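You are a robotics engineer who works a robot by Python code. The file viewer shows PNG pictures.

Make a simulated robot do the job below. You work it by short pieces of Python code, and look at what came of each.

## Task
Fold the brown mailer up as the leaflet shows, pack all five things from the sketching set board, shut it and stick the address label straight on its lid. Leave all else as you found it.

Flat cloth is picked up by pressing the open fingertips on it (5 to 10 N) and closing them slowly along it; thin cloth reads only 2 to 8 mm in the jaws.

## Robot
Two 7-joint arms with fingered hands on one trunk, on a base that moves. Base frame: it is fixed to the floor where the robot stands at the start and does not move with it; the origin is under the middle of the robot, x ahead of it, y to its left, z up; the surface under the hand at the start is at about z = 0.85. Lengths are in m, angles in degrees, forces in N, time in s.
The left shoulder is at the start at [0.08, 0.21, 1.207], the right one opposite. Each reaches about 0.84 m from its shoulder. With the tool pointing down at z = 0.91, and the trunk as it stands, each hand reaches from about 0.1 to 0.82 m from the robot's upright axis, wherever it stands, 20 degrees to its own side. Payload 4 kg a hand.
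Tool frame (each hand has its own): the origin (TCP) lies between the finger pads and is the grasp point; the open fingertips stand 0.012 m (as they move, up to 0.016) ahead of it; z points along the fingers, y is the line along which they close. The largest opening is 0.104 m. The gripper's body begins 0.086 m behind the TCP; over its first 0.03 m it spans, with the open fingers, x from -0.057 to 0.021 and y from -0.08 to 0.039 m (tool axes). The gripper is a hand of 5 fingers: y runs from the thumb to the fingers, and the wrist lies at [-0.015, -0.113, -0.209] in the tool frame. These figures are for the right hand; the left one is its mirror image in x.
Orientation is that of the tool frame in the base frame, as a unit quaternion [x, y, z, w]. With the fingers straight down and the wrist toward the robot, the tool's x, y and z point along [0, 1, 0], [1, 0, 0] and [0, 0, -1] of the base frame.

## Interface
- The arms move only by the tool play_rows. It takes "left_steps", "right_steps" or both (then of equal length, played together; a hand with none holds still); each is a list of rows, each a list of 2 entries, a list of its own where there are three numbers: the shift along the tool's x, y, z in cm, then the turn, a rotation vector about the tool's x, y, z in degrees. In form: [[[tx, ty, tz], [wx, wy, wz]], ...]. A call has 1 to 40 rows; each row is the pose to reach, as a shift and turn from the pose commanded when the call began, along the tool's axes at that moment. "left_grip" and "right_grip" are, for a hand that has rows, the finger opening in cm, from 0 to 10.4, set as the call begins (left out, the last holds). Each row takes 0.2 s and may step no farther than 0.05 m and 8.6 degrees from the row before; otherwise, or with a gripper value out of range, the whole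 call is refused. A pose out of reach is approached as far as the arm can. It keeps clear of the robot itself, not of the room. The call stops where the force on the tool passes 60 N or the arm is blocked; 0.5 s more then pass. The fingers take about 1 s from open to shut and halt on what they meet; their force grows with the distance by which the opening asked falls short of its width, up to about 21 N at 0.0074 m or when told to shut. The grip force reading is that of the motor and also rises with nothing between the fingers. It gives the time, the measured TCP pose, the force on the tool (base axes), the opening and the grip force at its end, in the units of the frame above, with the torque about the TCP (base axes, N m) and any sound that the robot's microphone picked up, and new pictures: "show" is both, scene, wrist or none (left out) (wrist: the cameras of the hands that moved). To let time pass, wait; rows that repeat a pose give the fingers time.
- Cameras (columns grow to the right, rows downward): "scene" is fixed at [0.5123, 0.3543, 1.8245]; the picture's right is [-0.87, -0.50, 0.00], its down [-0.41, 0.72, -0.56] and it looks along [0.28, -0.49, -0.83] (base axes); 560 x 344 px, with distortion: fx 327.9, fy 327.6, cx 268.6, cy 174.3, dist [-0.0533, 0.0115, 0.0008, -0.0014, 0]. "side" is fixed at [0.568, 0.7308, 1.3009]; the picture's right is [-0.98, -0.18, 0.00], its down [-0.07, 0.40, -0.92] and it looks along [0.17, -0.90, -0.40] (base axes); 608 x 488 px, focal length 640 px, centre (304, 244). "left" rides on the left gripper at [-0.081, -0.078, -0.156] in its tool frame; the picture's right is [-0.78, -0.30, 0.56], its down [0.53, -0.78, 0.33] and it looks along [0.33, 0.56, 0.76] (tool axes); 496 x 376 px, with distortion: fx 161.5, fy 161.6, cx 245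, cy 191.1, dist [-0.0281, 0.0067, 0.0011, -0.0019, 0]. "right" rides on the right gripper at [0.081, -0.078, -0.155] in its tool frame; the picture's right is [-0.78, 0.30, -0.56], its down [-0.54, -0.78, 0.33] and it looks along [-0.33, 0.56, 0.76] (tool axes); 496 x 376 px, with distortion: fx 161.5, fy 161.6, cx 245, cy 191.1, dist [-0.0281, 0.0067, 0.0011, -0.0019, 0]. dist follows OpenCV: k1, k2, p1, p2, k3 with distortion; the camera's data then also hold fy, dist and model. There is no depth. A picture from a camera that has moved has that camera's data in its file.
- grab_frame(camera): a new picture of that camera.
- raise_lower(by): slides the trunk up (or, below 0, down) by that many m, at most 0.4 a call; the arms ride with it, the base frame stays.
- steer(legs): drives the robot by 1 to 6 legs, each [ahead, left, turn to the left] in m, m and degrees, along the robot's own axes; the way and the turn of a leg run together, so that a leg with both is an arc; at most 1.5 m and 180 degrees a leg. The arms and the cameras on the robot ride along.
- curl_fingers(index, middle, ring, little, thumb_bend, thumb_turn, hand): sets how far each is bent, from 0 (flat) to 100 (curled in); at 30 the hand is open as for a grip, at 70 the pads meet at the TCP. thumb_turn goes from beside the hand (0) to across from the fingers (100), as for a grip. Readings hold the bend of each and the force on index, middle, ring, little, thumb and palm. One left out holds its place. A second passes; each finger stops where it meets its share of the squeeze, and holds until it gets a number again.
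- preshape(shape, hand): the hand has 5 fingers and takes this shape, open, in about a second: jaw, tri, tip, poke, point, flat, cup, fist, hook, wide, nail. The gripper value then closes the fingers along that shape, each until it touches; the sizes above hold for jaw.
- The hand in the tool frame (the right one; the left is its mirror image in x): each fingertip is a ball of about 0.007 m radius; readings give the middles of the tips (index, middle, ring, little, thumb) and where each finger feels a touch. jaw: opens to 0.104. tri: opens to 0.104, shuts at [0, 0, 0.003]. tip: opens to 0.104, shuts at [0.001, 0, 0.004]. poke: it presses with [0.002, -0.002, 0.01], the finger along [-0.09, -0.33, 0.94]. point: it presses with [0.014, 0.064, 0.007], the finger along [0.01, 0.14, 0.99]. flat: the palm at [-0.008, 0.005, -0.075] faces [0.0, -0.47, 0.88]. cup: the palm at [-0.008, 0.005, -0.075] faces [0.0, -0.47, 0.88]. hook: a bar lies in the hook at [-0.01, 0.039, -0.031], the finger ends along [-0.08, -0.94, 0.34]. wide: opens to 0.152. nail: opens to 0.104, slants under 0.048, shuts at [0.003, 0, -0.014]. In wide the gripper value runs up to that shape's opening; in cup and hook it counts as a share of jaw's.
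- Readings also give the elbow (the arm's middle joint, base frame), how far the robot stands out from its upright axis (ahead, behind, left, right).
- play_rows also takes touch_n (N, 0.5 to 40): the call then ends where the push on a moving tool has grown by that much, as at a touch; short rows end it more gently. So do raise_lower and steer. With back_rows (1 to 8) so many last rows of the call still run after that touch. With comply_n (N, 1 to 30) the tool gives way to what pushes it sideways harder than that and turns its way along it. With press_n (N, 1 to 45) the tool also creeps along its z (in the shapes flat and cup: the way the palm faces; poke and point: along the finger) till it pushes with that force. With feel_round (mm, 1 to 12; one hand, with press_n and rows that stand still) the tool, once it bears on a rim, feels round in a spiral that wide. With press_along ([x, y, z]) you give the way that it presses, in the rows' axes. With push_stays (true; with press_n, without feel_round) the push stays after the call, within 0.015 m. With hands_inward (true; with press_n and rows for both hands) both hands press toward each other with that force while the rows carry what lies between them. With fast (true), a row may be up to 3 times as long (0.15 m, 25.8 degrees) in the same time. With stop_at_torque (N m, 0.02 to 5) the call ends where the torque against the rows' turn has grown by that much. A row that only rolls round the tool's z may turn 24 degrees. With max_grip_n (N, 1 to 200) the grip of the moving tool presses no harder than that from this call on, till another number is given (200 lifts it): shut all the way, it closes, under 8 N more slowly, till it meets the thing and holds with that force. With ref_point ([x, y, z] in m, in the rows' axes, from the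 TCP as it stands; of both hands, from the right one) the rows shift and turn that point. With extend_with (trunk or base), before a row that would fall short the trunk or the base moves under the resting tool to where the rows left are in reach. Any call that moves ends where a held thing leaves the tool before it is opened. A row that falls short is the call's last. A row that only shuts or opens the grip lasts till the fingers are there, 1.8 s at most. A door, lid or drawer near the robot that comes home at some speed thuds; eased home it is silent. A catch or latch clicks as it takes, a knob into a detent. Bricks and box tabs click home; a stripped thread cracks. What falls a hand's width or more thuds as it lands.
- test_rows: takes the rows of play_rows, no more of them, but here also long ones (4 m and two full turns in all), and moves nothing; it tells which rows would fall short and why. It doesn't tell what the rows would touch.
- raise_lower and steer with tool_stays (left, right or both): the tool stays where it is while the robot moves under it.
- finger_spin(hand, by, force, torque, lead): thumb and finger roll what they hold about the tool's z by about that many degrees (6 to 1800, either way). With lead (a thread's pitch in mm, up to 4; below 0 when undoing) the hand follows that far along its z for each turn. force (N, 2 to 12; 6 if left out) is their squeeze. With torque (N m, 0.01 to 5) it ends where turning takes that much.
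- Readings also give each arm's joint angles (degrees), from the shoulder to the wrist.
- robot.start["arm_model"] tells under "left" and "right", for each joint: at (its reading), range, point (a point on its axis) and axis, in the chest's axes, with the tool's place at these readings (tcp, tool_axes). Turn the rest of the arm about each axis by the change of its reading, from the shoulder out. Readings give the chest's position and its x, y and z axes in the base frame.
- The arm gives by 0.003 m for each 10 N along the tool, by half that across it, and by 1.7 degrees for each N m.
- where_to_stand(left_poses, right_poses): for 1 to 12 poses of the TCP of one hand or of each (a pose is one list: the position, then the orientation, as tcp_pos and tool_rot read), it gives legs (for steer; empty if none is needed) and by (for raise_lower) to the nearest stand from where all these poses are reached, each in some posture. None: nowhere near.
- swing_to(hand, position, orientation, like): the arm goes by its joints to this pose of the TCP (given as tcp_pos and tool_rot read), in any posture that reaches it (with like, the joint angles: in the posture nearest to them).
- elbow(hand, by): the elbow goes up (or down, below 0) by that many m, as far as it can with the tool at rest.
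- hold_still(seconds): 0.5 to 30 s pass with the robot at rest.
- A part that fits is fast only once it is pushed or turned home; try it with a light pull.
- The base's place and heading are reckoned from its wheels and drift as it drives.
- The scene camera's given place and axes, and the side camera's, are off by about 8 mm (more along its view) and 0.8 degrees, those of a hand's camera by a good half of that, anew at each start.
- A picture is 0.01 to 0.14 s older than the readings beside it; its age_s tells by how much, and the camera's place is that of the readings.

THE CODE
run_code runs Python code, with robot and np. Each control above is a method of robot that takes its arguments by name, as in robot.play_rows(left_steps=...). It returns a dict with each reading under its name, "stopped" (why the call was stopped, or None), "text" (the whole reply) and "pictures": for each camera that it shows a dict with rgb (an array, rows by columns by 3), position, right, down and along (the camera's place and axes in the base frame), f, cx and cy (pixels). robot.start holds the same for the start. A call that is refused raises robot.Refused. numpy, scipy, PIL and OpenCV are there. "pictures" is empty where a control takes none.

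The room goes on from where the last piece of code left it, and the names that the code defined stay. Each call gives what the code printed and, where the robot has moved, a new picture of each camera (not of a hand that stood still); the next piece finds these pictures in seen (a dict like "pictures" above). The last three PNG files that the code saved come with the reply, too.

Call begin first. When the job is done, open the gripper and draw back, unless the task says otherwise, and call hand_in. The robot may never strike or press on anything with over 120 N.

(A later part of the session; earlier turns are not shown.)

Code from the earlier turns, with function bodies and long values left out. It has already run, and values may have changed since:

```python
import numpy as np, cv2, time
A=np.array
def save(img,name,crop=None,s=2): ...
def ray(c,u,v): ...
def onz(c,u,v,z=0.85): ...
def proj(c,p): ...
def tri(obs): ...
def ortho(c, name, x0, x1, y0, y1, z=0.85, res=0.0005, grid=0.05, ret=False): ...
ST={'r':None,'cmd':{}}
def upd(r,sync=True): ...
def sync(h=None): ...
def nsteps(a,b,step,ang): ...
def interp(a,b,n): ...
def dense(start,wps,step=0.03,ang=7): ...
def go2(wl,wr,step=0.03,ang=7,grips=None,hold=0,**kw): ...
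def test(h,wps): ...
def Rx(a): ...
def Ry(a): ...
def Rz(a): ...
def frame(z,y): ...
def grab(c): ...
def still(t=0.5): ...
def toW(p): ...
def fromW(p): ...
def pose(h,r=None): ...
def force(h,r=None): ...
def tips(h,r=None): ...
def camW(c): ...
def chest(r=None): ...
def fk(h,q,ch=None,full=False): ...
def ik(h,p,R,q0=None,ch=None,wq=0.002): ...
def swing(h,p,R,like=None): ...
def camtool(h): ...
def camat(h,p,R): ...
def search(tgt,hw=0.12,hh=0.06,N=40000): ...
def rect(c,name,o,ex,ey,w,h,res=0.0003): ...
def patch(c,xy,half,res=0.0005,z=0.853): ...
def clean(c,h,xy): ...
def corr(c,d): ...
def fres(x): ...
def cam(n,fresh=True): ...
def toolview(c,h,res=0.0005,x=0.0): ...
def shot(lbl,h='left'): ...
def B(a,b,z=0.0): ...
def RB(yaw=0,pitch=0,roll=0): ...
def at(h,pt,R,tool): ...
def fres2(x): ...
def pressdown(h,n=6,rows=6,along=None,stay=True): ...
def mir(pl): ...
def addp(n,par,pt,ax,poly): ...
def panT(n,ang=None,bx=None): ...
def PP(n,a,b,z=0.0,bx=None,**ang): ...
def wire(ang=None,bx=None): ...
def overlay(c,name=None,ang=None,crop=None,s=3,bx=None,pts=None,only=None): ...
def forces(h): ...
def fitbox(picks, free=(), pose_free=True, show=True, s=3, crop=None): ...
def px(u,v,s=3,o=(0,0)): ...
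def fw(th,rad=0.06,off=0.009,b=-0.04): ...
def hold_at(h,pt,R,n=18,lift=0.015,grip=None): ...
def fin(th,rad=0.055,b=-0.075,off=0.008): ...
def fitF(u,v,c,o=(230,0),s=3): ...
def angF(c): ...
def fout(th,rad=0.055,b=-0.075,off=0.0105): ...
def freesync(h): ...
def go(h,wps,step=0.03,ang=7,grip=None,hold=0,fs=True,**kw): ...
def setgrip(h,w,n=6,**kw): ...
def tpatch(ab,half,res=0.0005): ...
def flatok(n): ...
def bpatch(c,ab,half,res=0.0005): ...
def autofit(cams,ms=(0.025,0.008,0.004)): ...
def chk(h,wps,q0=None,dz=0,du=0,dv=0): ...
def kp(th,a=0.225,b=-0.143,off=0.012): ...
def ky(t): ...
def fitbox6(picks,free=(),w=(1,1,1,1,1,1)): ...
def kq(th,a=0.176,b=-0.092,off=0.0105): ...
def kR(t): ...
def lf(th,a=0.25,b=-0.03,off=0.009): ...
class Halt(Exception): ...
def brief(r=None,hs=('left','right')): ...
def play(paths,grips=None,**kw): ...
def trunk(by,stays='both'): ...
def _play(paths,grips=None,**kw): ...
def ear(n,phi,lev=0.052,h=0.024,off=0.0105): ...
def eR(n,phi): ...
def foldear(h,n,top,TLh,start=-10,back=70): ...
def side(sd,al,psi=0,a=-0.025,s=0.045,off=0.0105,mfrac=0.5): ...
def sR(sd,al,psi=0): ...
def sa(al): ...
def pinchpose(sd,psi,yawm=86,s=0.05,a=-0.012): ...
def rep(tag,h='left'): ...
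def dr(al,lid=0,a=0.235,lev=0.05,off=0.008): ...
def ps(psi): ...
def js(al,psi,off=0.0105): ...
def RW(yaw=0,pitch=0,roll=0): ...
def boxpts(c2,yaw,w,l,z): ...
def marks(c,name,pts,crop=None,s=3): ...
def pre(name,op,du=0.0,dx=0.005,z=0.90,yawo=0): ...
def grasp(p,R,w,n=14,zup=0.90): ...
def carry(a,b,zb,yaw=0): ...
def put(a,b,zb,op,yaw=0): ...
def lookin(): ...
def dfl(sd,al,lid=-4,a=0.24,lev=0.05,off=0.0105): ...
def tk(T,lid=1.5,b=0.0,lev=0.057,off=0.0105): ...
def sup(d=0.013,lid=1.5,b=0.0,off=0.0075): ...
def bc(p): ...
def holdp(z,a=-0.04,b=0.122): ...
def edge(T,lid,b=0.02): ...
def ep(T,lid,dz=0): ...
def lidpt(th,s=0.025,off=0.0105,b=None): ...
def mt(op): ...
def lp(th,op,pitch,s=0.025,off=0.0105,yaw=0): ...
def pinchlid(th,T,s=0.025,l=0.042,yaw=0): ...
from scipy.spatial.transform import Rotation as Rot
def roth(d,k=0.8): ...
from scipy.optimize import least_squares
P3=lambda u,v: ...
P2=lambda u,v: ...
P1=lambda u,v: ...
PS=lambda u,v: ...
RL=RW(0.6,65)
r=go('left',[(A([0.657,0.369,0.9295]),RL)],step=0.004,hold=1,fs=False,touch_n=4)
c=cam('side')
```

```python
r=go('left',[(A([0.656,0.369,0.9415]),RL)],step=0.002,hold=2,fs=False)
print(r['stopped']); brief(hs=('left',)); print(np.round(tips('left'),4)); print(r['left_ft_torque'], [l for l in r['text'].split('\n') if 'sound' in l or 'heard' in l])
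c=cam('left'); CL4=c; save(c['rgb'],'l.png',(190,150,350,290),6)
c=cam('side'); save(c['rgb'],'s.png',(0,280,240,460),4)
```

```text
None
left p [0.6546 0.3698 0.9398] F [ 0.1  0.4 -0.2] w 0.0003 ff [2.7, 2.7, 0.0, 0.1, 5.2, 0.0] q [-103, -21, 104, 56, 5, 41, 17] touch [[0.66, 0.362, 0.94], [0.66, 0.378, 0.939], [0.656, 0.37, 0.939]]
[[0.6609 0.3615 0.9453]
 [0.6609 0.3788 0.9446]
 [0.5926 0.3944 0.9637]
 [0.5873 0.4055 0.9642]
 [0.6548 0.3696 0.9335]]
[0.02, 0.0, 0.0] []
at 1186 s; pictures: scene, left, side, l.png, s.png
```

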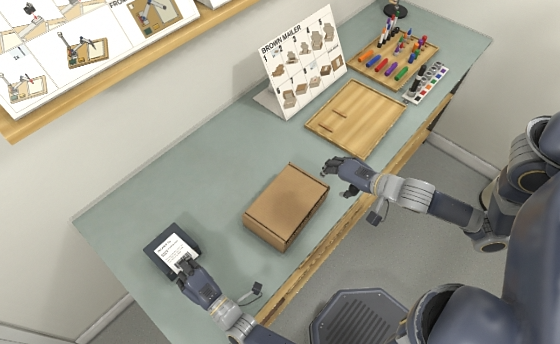

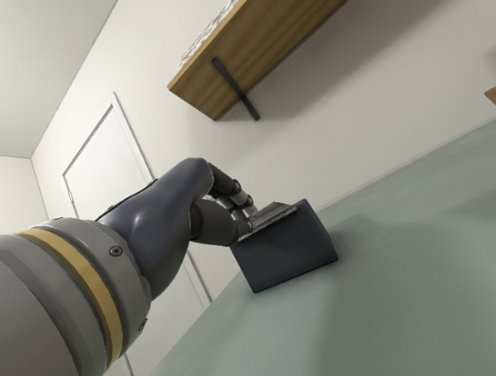

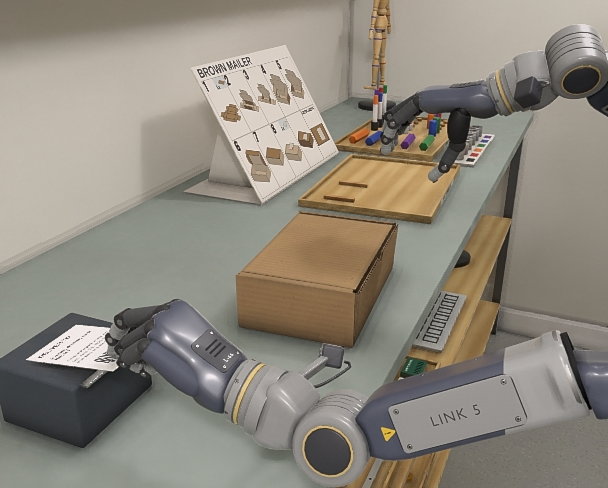

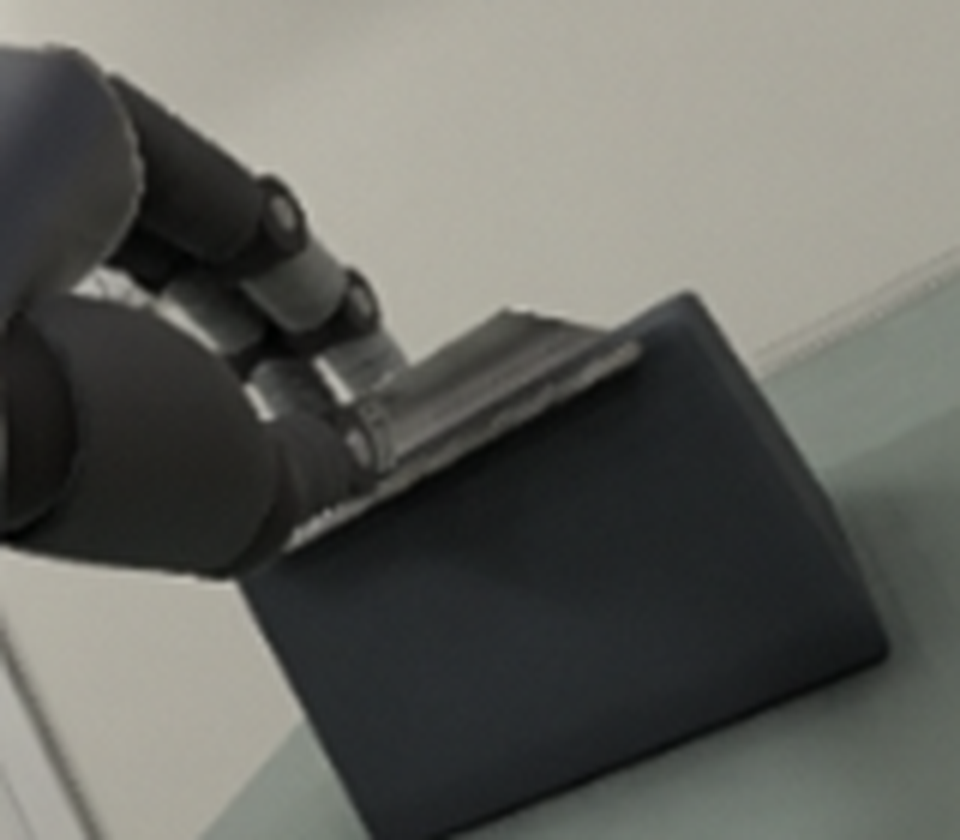

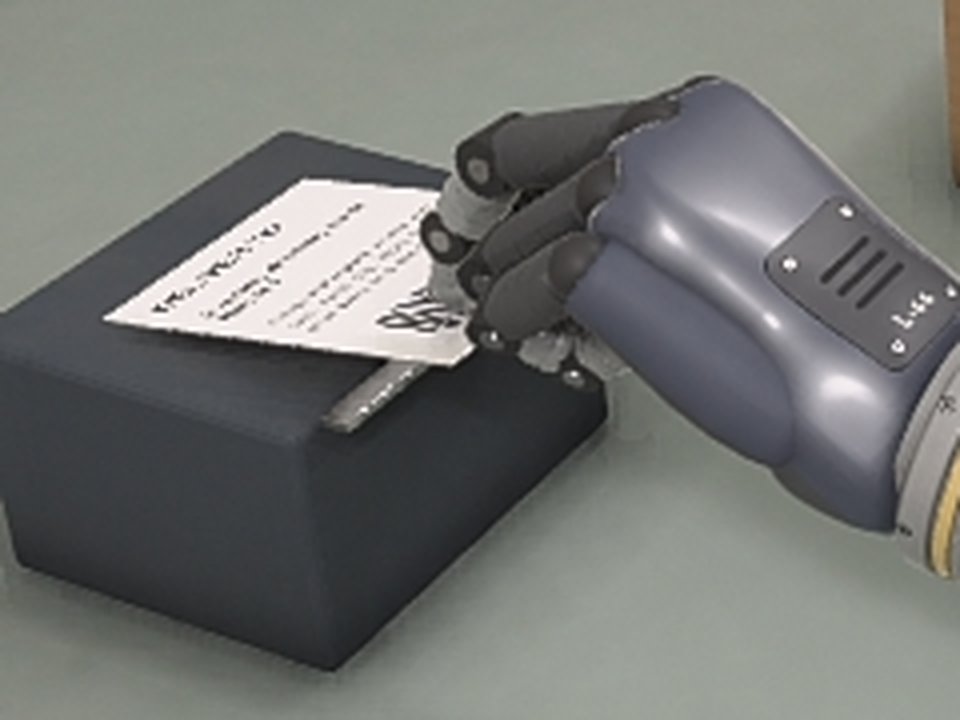

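```python
r=go('left',[(A([0.650,0.369,0.96]),RL),(A([0.635,0.369,1.0]),RL),(A([0.61,0.369,1.03]),RL)],step=0.006,hold=3,fs=False)
print(r['stopped']); brief(hs=('left',)); print(np.round(tips('left'),4)); print(r['left_ft_torque'], [l for l in r['text'].split('\n') if 'sound' in l or 'heard' in l])
c=cam('left'); CL5=c; save(c['rgb'],'l.png',(190,150,350,290),6)
c=cam('side'); CS5=c; save(c['rgb'],'s.png',(0,200,260,420),4)
c=cam('scene'); CC5=c; save(c['rgb'],'sc.png',(120,200,260,320),7)
```

```text
None
left p [0.6084 0.3701 1.0283] F [-0.3  0.1 -0.3] w 0.0003 ff [2.7, 2.5, 0.1, 0.0, 5.2, 0.1] q [-68, -23, 76, 84, -3, 26, 26] touch [[0.611, 0.362, 1.028], [0.612, 0.379, 1.028], [0.612, 0.371, 1.028]]
[[0.6135 0.3621 1.032 ]
 [0.6148 0.379  1.0331]
 [0.5464 0.3947 1.0522]
 [0.5412 0.4057 1.0527]
 [0.6099 0.3702 1.0228]]
[0.02, 0.0, -0.02] []
at 1191 s; pictures: scene, left, side, l.png, s.png, sc.png
```

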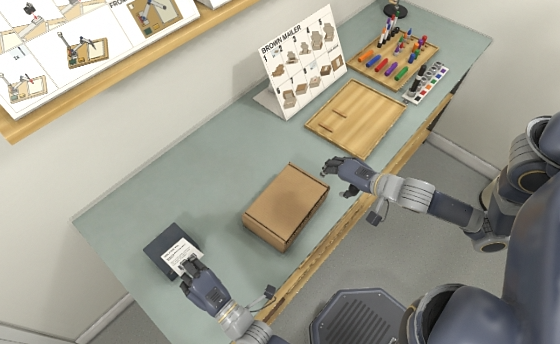

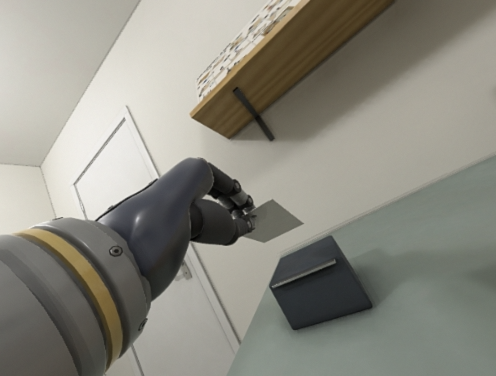

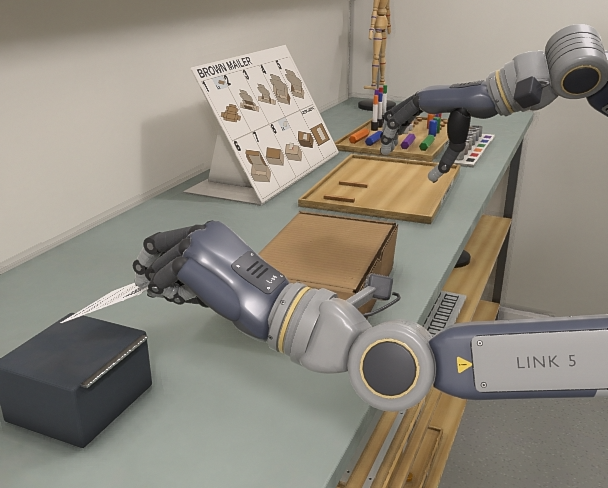

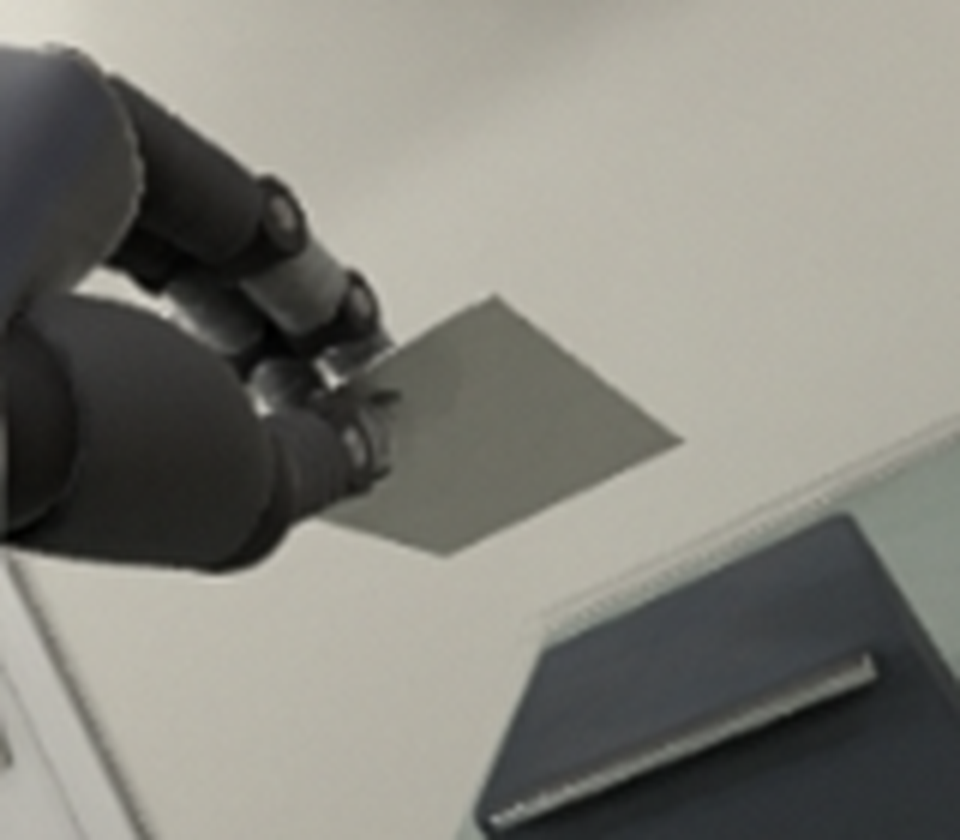

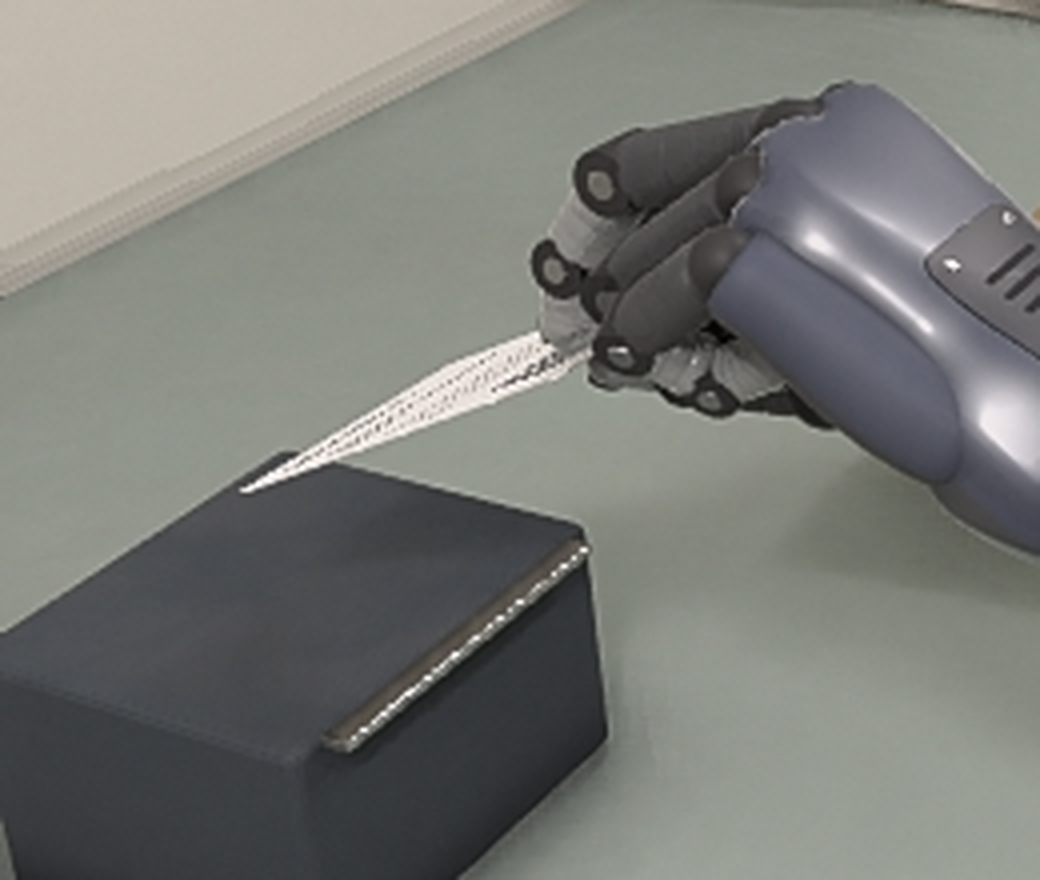

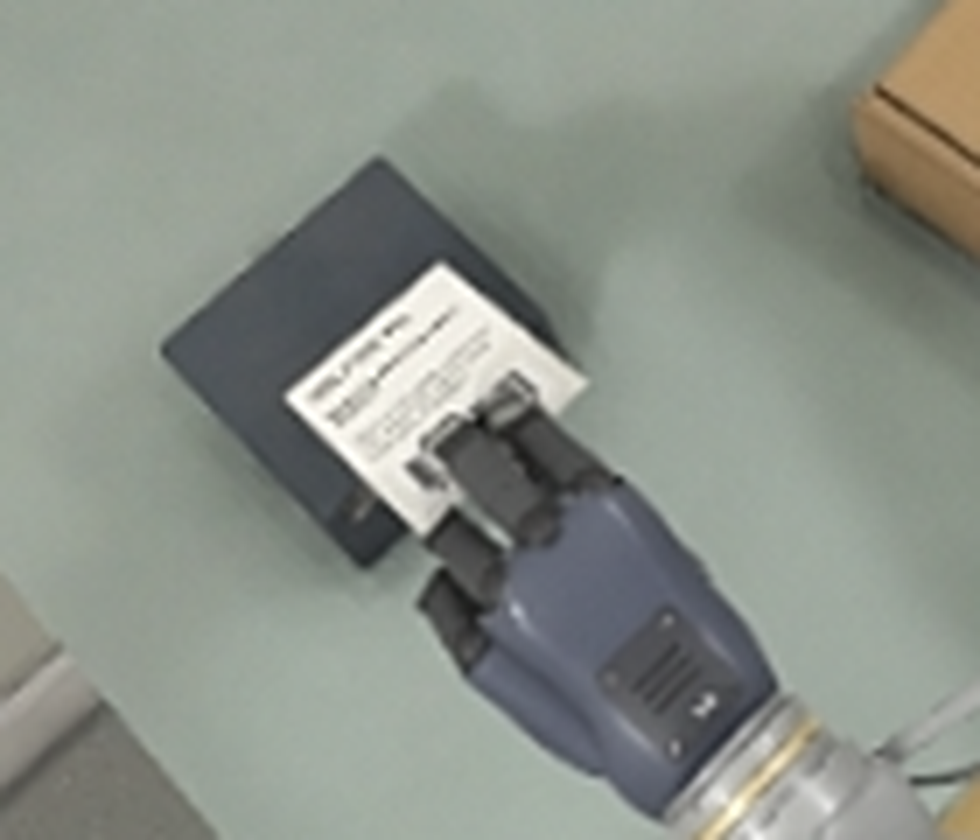

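```python
PL=lambda u,v:(CL5,)+tuple(px(u,v,6,(190,150)))
PS=lambda u,v:(CS5,)+tuple(px(u,v,4,(0,200)))
PC=lambda u,v:(CC5,)+tuple(px(u,v,7,(120,200)))
p,R=pose('left')
Q={}
for k,v in {'FL':[PL(445,556),PS(238,492),PC(284,397)],'FR':[PL(686,439),PC(441,262)],'NR':[PL(495,294),PC(589,381)]}.items():
    a,e=tri(v); Q[k]=a; print(k,a,e,'tool',np.round((a-p)@R,4))
print(np.linalg.norm(Q['FL']-Q['FR']),np.linalg.norm(Q['NR']-Q['FR']))
# rigid fit using left cam + pinch point constraint
LW,LL=0.0766,0.114
def labcorn(x):
    M=Rot.from_rotvec(x[3:6]).as_matrix()
    loc={'NR':A([-LW/2,0,0]),'NL':A([LW/2,0,0]),'FR':A([-LW/2,0,LL]),'FL':A([LW/2,0,LL])}
    return {k:x[:3]+M@v for k,v in loc.items()},M
def res(x):
    C,M=labcorn(x); o=[]
    for k,(c,u,v) in {'FL':PL(445,556),'FR':PL(686,439),'NR':PL(495,294)}.items():
        o+=list(A(proj(c,p+R@C[k])).ravel()[:2]-A([u,v]))
    o.append(((A([0,0,0.003])-x[:3])@M[:,1])*300)
    return A(o)
s=least_squares(res,[0,0,-0.012,0,0,0]); print(s.x[:3],np.degrees(s.x[3:]),s.fun)
LC,LM=labcorn(s.x); print({k:np.round(v,4) for k,v in LC.items()}); print({k:np.round(p+R@v,4) for k,v in LC.items()})
```

```text
FL [0.7023 0.407  0.9832] [0.0013 0.0009 0.0018] tool [ 0.0363 -0.0015  0.1044]
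FR [0.7014 0.3301 0.9822] [0.0012 0.0012] tool [-0.0406 -0.0031  0.1035]
NR [0.6012 0.3303 1.0354] [0.0017 0.0017] tool [-0.0397  0.0032 -0.0098]
0.07689460496353766 0.1134803850776062
[-0.0009  0.0014 -0.0139] [ 2.3855 -0.5898  1.5229] [-0.1635  0.1125  0.1623 -0.1236  0.008   0.0657 -0.2124]
{'NR': array([-0.0392,  0.0004, -0.0143]), 'NL': array([ 0.0374,  0.0024, -0.0135]), 'FR': array([-0.0403, -0.0044,  0.0996]), 'FL': array([ 0.0363, -0.0024,  0.1004])}
{'NR': array([0.5959, 0.3308, 1.0347]), 'NL': array([0.5969, 0.4074, 1.0361]), 'FR': array([0.6973, 0.3305, 0.9826]), 'FL': array([0.6983, 0.407 , 0.9841])}
at 1191 s; pictures: none, as the robot has not moved
```

```python
r=go('left',[(A([0.57,0.33,1.06]),RL)],step=0.015,hold=1)
r=upd(robot.steer(legs=[[-0.005,-0.18,0]]))
print(r['stopped'], r['robot x, y, heading'] if 'robot x, y, heading' in r else [l for l in r['text'].split('\n') if 'heading' in l])
sync('left'); sync('right')
brief()
pl=[(B(-0.04,-0.019,0.17),RB(0,65)),(B(-0.035,-0.019,0.13),RB(0,65)),(B(-0.045,-0.019,0.11),RB(0,72)),(B(-0.10,-0.019,0.11),RB(0,72))]
print(test('left',pl)); chk('left',pl)
```

```text
None [0.1403, -0.1656, -13.6]
left p [0.564  0.1506 1.059 ] F [ 0.  -0.5  0.9] w 0.0003 ff [2.6, 2.4, 0.0, 0.0, 5.1, 0.0] q [-45, -25, 53, 98, -1, 20, 22] touch [[0.568, 0.143, 1.059], [0.568, 0.16, 1.059], [0.567, 0.151, 1.058]]
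right p [ 0.4743 -0.2305  1.052 ] F [-0.6 -1.4  0. ] w 0.0591 ff [0.0, 0.0, 0.0, 0.0, 0.0, 0.0] q [-15, -8, -24, 125, -40, -67, 36] touch []
every row is in reach
left fingertips at the last pose, as now bent (base frame): [[0.6, -0.114, 0.969], [0.603, -0.097, 0.97], [0.537, -0.071, 0.98], [0.534, -0.058, 0.98], [0.597, -0.104, 0.958]]
l [0.546 0.002 1.024] err 0.0000 0.0 [-17. -19.   1.  97.  41.  31. -41.] elb [0.02 0.08 1.05] wr [ 0.31 -0.    1.01]
l [0.551 0.002 0.984] err 0.0000 0.0 [-20. -17.   4.  88.  37.  37. -34.] elb [0.03 0.08 1.05] wr [ 0.31 -0.    0.97]
l [0.541 0.001 0.964] err 0.0000 0.0 [-24. -15.   6.  77.  29.  51. -25.] elb [0.04 0.08 1.04] wr [ 0.31 -0.    0.92]
l [ 0.486 -0.003  0.964] err 0.0000 0.0 [-22. -24.  -0.  82.  31.  57. -28.] elb [0.01 0.1  1.06] wr [ 0.25 -0.01  0.92]
at 1194 s; pictures: scene, right, left, side
```

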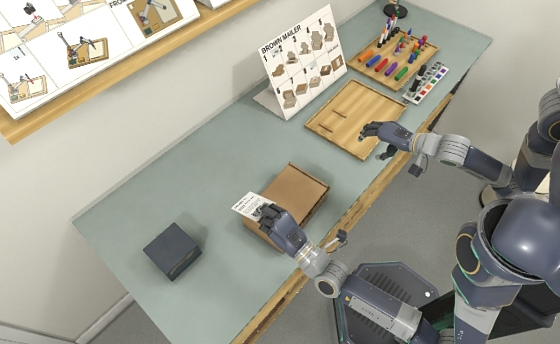

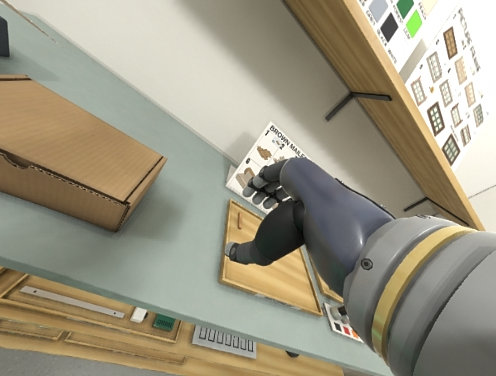

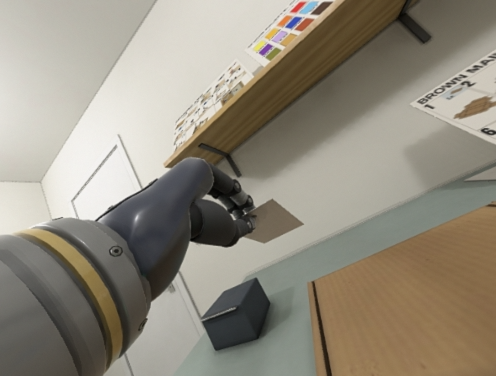

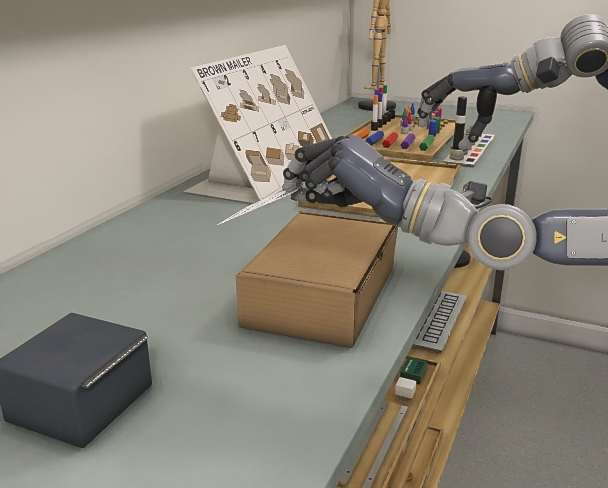

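```python
wr=[(A([0.60,-0.12,1.08]),RW(15,10))]
chk('right',wr)
CRa=cam('right')
r=go('right',wr,step=0.02,ang=6,hold=2)
brief()
CRb=cam('right'); save(CRb['rgb'],'r.png',None,2)
ortho(CRb,'o.png',0.47,0.70,-0.13,0.17,0.8535+0.079,0.0003,0.02)
```

```text
r [ 0.6  -0.12  1.08] err 0.0000 0.0 [-20.  36. -16.  91.  -7. -82.  21.] elb [ 0.29 -0.33  1.07] wr [ 0.46 -0.17  1.27]
left p [0.5632 0.1526 1.0595] F [-0.1 -0.2  0.1] w 0.0003 ff [2.5, 2.9, 0.0, 0.0, 5.4, 0.0] q [-45, -25, 53, 99, -1, 20, 22] touch [[0.567, 0.144, 1.059], [0.566, 0.161, 1.06], [0.566, 0.152, 1.058]]
right p [ 0.6021 -0.1162  1.0794] F [ 0.5  0.1 -0.1] w 0.0591 ff [0.0, 0.1, 0.0, 0.0, 0.0, 0.0] q [-18, 37, -20, 92, -5, -83, 22] touch []
at 1197 s; pictures: scene, right, side, r.png, o.png
```

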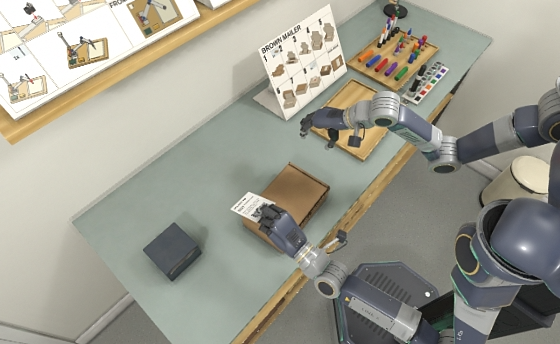

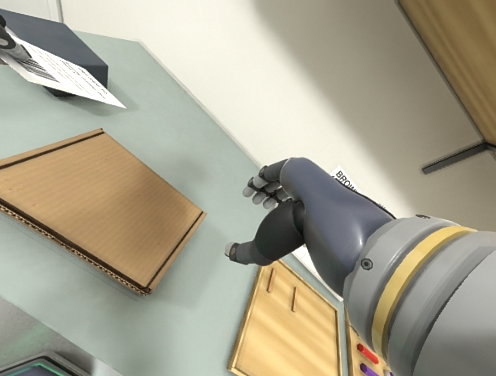

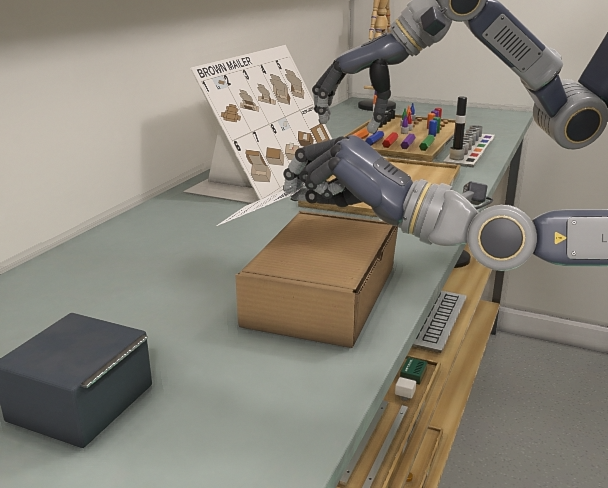

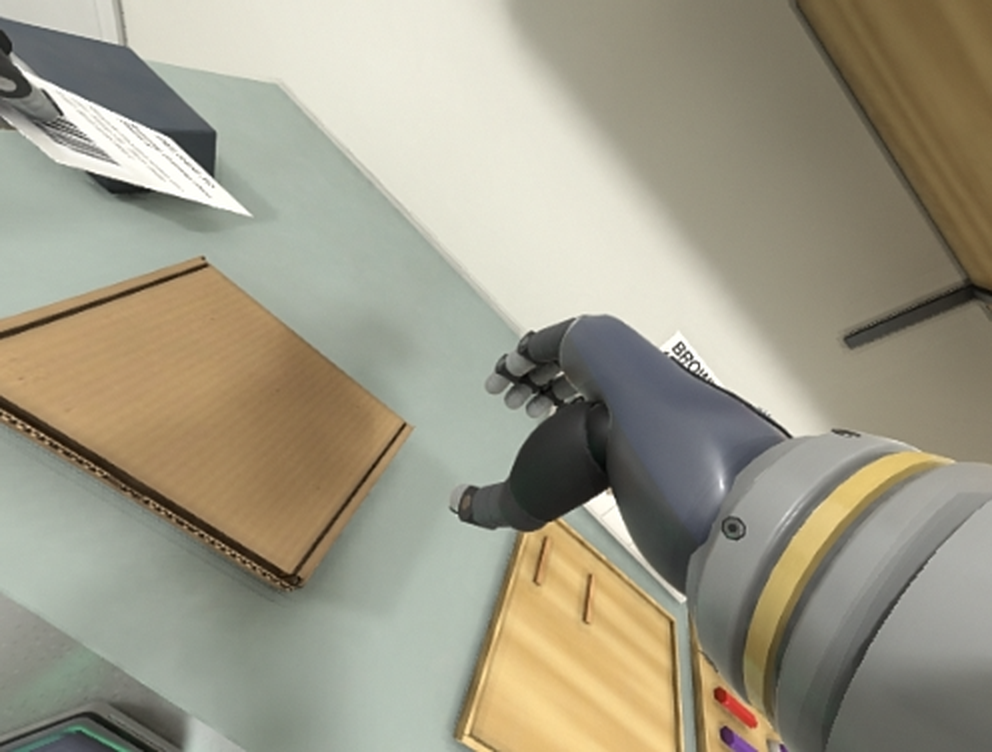

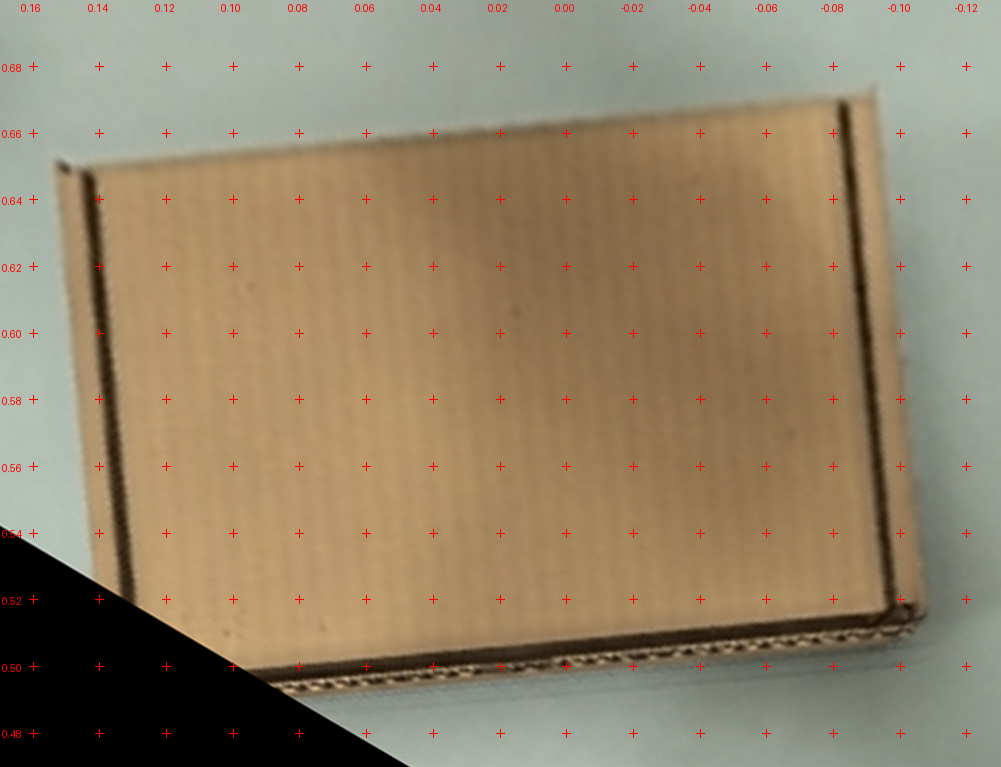

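```python
LID={'c':A([0.583,0.0223,0.9325]),'yaw':5.45}
def L(a,b,z=0): return LID['c']+Rz(LID['yaw'])@A([a,b,z])
def lc(p): return (A(p)-LID['c'])@Rz(LID['yaw'])
FE=A([-0.002,-0.003,0.102])
def labpose(hz,slope=22,da=0,db=0,dy=0):
    R=RW(LID['yaw']+dy,90-slope)@LM.T
    return at('left',L(0.057+da,-0.019+db,hz),R,FE)
w=[labpose(0.06),labpose(0.012)]
print(w[1][0]); print(test('left',w))
r=go('left',[labpose(0.06)],step=0.015,ang=4)
r=go('left',[labpose(0.012)],step=0.006,hold=3,fs=False)
brief()
p,R=pose('left'); print('FE',np.round(lc(p+R@FE),4), {k:np.round(lc(p+R@v),4) for k,v in LC.items()})
CR6=cam('right'); CL6=cam('left'); CS6=cam('side')
save(CR6['rgb'],'r.png',(0,100,230,310),4)
save(CL6['rgb'],'l.png',(190,130,400,300),5)
save(CS6['rgb'],'s.png',(220,170,440,350),5)
```

```text
[0.5468 0.0007 0.9815]
every row is in reach
left fingertips at the last pose, as now bent (base frame): [[0.66, -0.124, 0.987], [0.662, -0.108, 0.986], [0.596, -0.082, 1.0], [0.592, -0.07, 0.999], [0.657, -0.116, 0.976]]
left p [0.547  0.0013 0.9822] F [-0.1  0.2 -0. ] w 0.0003 ff [2.6, 2.5, 0.1, 0.0, 5.0, 0.0] q [-2, -16, -10, 83, 24, 45, -24] touch [[0.55, -0.008, 0.981], [0.55, 0.011, 0.982], [0.549, 0.001, 0.982]]
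right p [ 0.6006 -0.119   1.0797] F [0.1 0.  0. ] w 0.0591 ff [0.1, 0.0, 0.0, 0.1, 0.0, 0.1] q [-18, 37, -20, 92, -5, -83, 22] touch []
FE [ 0.0571 -0.0188  0.0123] {'NR': array([-0.0506, -0.0567,  0.0558]), 'NL': array([-0.0503,  0.0199,  0.0557]), 'FR': array([ 0.055 , -0.0572,  0.0127]), 'FL': array([0.0553, 0.0194, 0.0126])}
at 1202 s; pictures: scene, left, side, r.png, l.png, s.png
```

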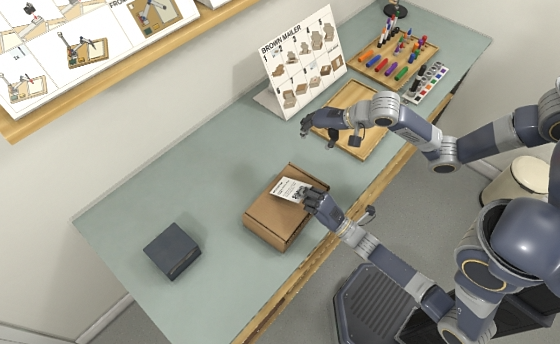

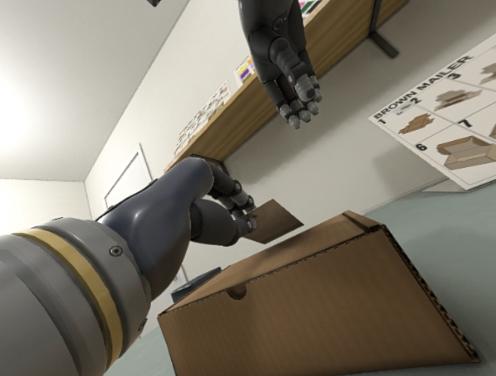

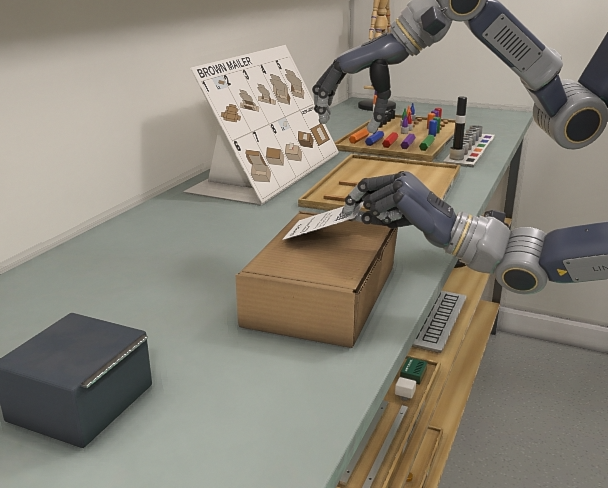

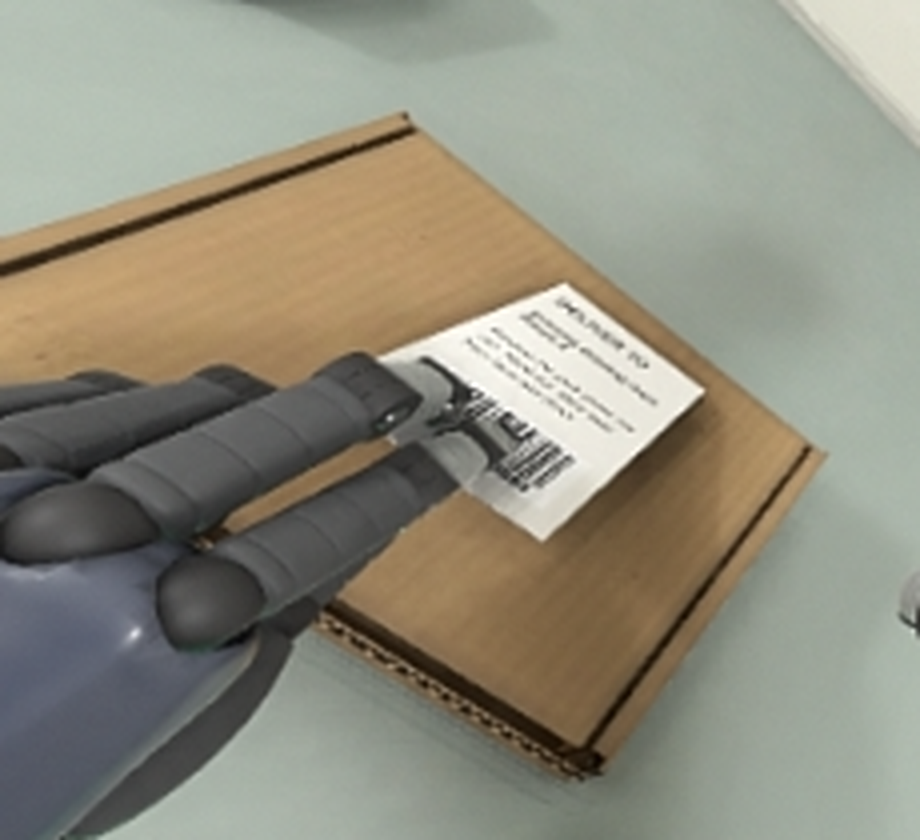

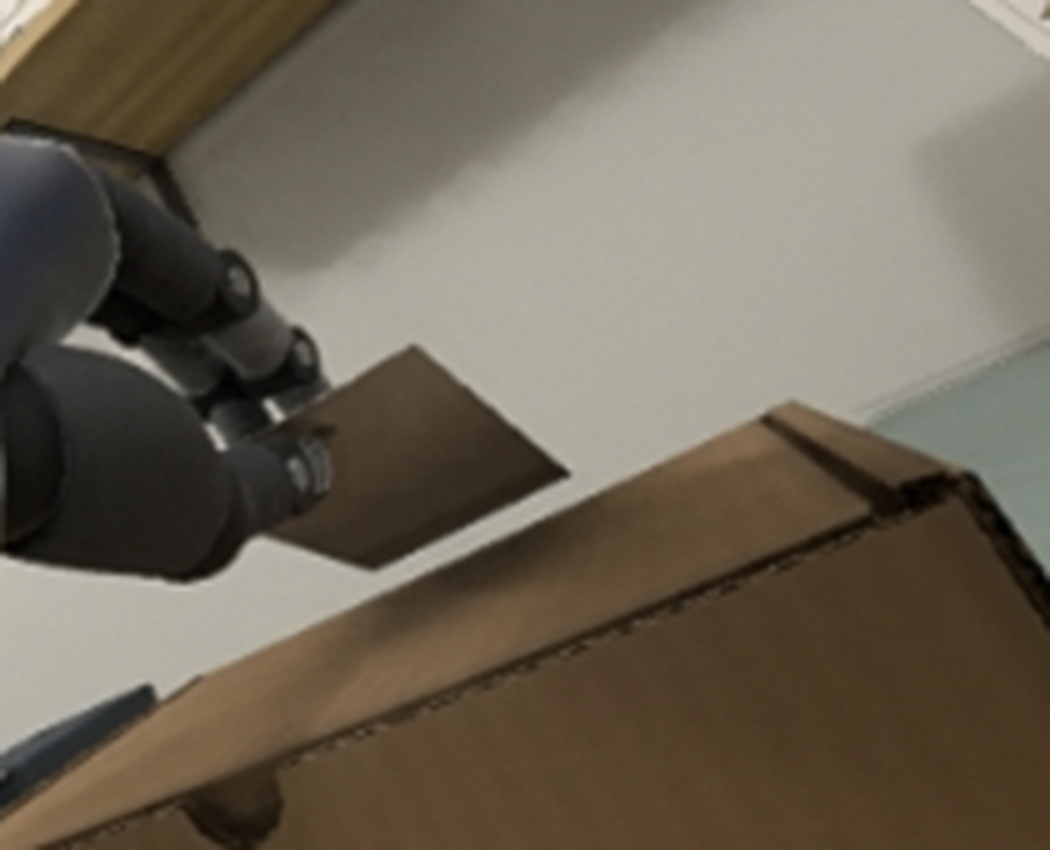

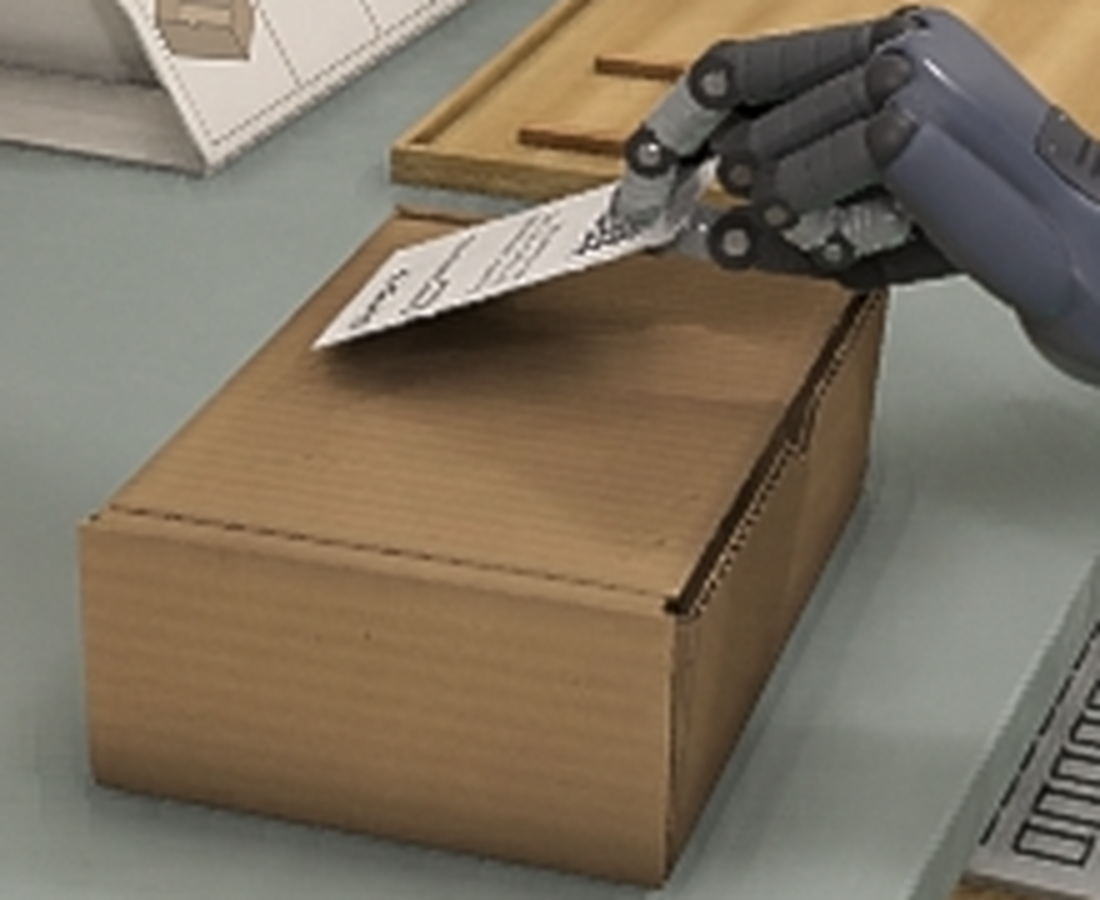

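```python
PR=lambda u,v:(CR6,)+tuple(px(u,v,4,(0,100)))
PL=lambda u,v:(CL6,)+tuple(px(u,v,5,(190,130)))
PS=lambda u,v:(CS6,)+tuple(px(u,v,5,(220,170)))
D={'FL':[PR(564,282),PL(374,571),PS(311,349)],'FR':[PR(706,392),PL(571,474),PS(397,251)],'NR':[PR(542,541),PL(414,344)],
   'lidFL':[PR(417,131),PS(112,509)],'lidFR':[PR(806,446),PL(760,418),PS(395,216)],'lidNR':[PR(581,746),PL(872,512)],
   'wFR':[PR(828,453),PL(793,399),PS(395,204)],'wFL':[PR(406,111),PS(79,525)]}
for k,v in D.items():
    a,e=tri(v); print(k,np.round(lc(a),4),e)
    if len(v)==3: a,e=tri(v[:2]); print('   wrist only',np.round(lc(a),4),e)
for k,z in [('FL',0.0125),('FR',0.0125),('NR',0.056),('lidFL',0),('lidFR',0),('lidNR',0)]:
    c,u,v=D[k][0]; print(k,'right cam on z',np.round(lc(onz(c,u,v,0.9325+z)),4))
```

```text
FL [0.0564 0.0203 0.0095] [0.0004 0.0005 0.0006]
   wrist only [0.0562 0.0201 0.01  ] [0.0002 0.0002]
FR [ 0.0565 -0.0563  0.0105] [0.0012 0.0012 0.0001]
   wrist only [ 0.0565 -0.0563  0.0106] [0.0012 0.0012]
NR [-0.0473 -0.0569  0.0565] [0.001 0.001]
lidFL [ 0.0771  0.1152 -0.0013] [0.0001 0.0001]
lidFR [ 0.0755 -0.1114 -0.0007] [0.0006 0.0002 0.0006]
   wrist only [ 0.0747 -0.1114 -0.0006] [0.0002 0.0002]
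lidNR [-0.077  -0.1102 -0.0009] [0.0011 0.0011]
wFR [ 0.0798 -0.1227 -0.0006] [0.0002 0.0004 0.0003]
   wrist only [ 0.0794 -0.1227 -0.0003] [0.0002 0.0002]
wFL [ 0.0818  0.1259 -0.0016] [0.0002 0.0002]
FL right cam on z [0.0548 0.019  0.0125]
FR right cam on z [ 0.0555 -0.0576  0.0125]
NR right cam on z [-0.0469 -0.0579  0.056 ]
lidFL right cam on z [0.0764 0.1144 0.    ]
lidFR right cam on z [ 0.0743 -0.1111  0.    ]
lidNR right cam on z [-0.0772 -0.1112  0.    ]
at 1202 s; pictures: none, as the robot has not moved
```

```python
LID['c']=A([0.583,0.0223,0.9315])+Rz(5.45)@A([-0.001,0.0015,0]); LID['yaw']=5.0
r=upd(robot.preshape(shape='poke',hand='right'))
p,R=pose('right'); TP=np.round((tips('right')-p)@R,4); print(TP)
PK=A([0.002,-0.002,0.010])
def poke(a,b,z,yaw=70,pitch=25): return at('right',L(a,b,z),RW(yaw,pitch),PK)
w=[(A([0.62,-0.10,1.06]),RW(45,20)),poke(0.045,-0.03,0.06),poke(0.045,-0.019,0.03),poke(0.045,-0.019,0.0)]
chk('right',w); print(test('right',w))
```

```text
[[ 0.0002  0.0104  0.0057]
 [-0.0091 -0.003  -0.0427]
 [-0.0244 -0.0079 -0.0479]
 [-0.038  -0.0076 -0.0552]
 [ 0.037   0.0406 -0.0318]]
r [ 0.62 -0.1   1.06] err 0.0000 0.0 [ -8.  32. -18.  86.  27. -62. -17.] elb [ 0.28 -0.36  1.06] wr [ 0.5  -0.24  1.22]
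r [ 0.63  -0.005  1.001] err 0.0000 0.0 [-17.  42. -13.  54.  57. -54. -58.] elb [ 0.32 -0.33  1.09] wr [ 0.58 -0.19  1.14]
r [0.629 0.006 0.971] err 0.0000 0.0 [-19.  42. -12.  49.  60. -49. -63.] elb [ 0.31 -0.32  1.09] wr [ 0.58 -0.18  1.11]
r [0.629 0.006 0.941] err 0.0000 0.0 [-19.  42. -11.  43.  63. -47. -69.] elb [ 0.31 -0.32  1.09] wr [ 0.58 -0.18  1.08]
every row is in reach
right fingertips at the last pose, as now bent (base frame): [[0.746, -0.118, 0.94], [0.736, -0.151, 0.978], [0.745, -0.166, 0.982], [0.754, -0.175, 0.988], [0.721, -0.089, 0.986]]
at 1204 s; pictures: scene, right, side
```

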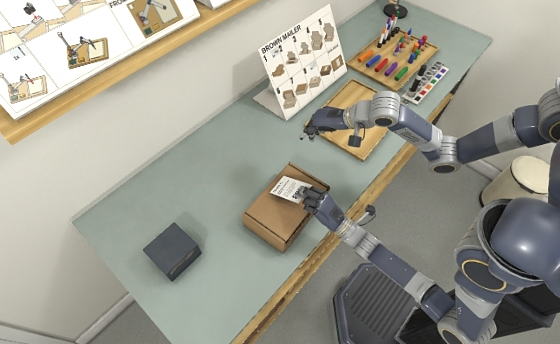

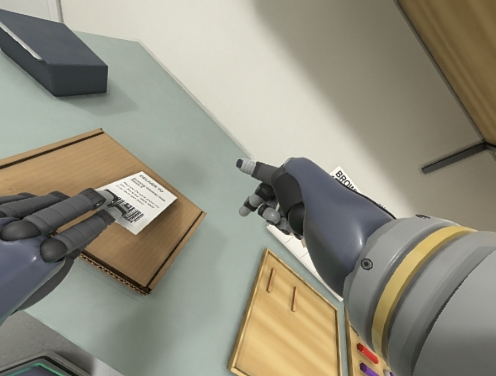

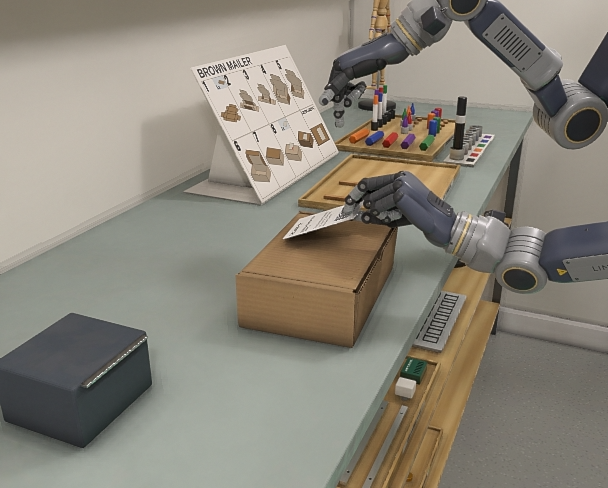

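```python
still(1.5)
p,R=pose('right'); TP=np.round((tips('right')-p)@R,4); print(TP)
r=go('right',w[:2],step=0.015,ang=6,hold=2)
brief()
p,R=pose('right'); TP=np.round((tips('right')-p)@R,4); print(TP); print(np.round(lc(tips('right')),3))
c=cam('right'); save(c['rgb'],'r.png',None,2)
c=cam('left'); save(c['rgb'],'l.png',None,2)
```

```text
[[ 0.0036 -0.0099 -0.0009]
 [-0.0094 -0.0038 -0.0477]
 [-0.0247 -0.0071 -0.0553]
 [-0.0372 -0.0095 -0.0613]
 [ 0.0147  0.006  -0.0365]]
left p [0.5472 0.0011 0.9824] F [ 0.   0.1 -0.1] w 0.0003 ff [3.0, 3.0, 0.0, 0.0, 5.9, 0.1] q [-2, -16, -10, 83, 24, 45, -24] touch [[0.551, -0.009, 0.982], [0.551, 0.011, 0.981], [0.551, 0.001, 0.982]]
right p [ 0.6313 -0.0037  1.0001] F [ 0.3 -0.3 -0.2] w 0.0 ff [0.0, 0.0, 0.1, 0.1, 0.0, 0.0] q [-13, 43, -21, 55, 61, -51, -56] touch []
[[ 0.0052 -0.0122 -0.0027]
 [-0.0094 -0.0038 -0.0477]
 [-0.0247 -0.0071 -0.0553]
 [-0.0372 -0.0095 -0.0613]
 [ 0.0161  0.0052 -0.0374]]
[[ 0.037 -0.041  0.066]
 [ 0.045 -0.057  0.11 ]
 [ 0.057 -0.069  0.116]
 [ 0.066 -0.078  0.12 ]
 [ 0.028 -0.035  0.105]]
at 1209 s; pictures: scene, right, side, r.png, l.png
```

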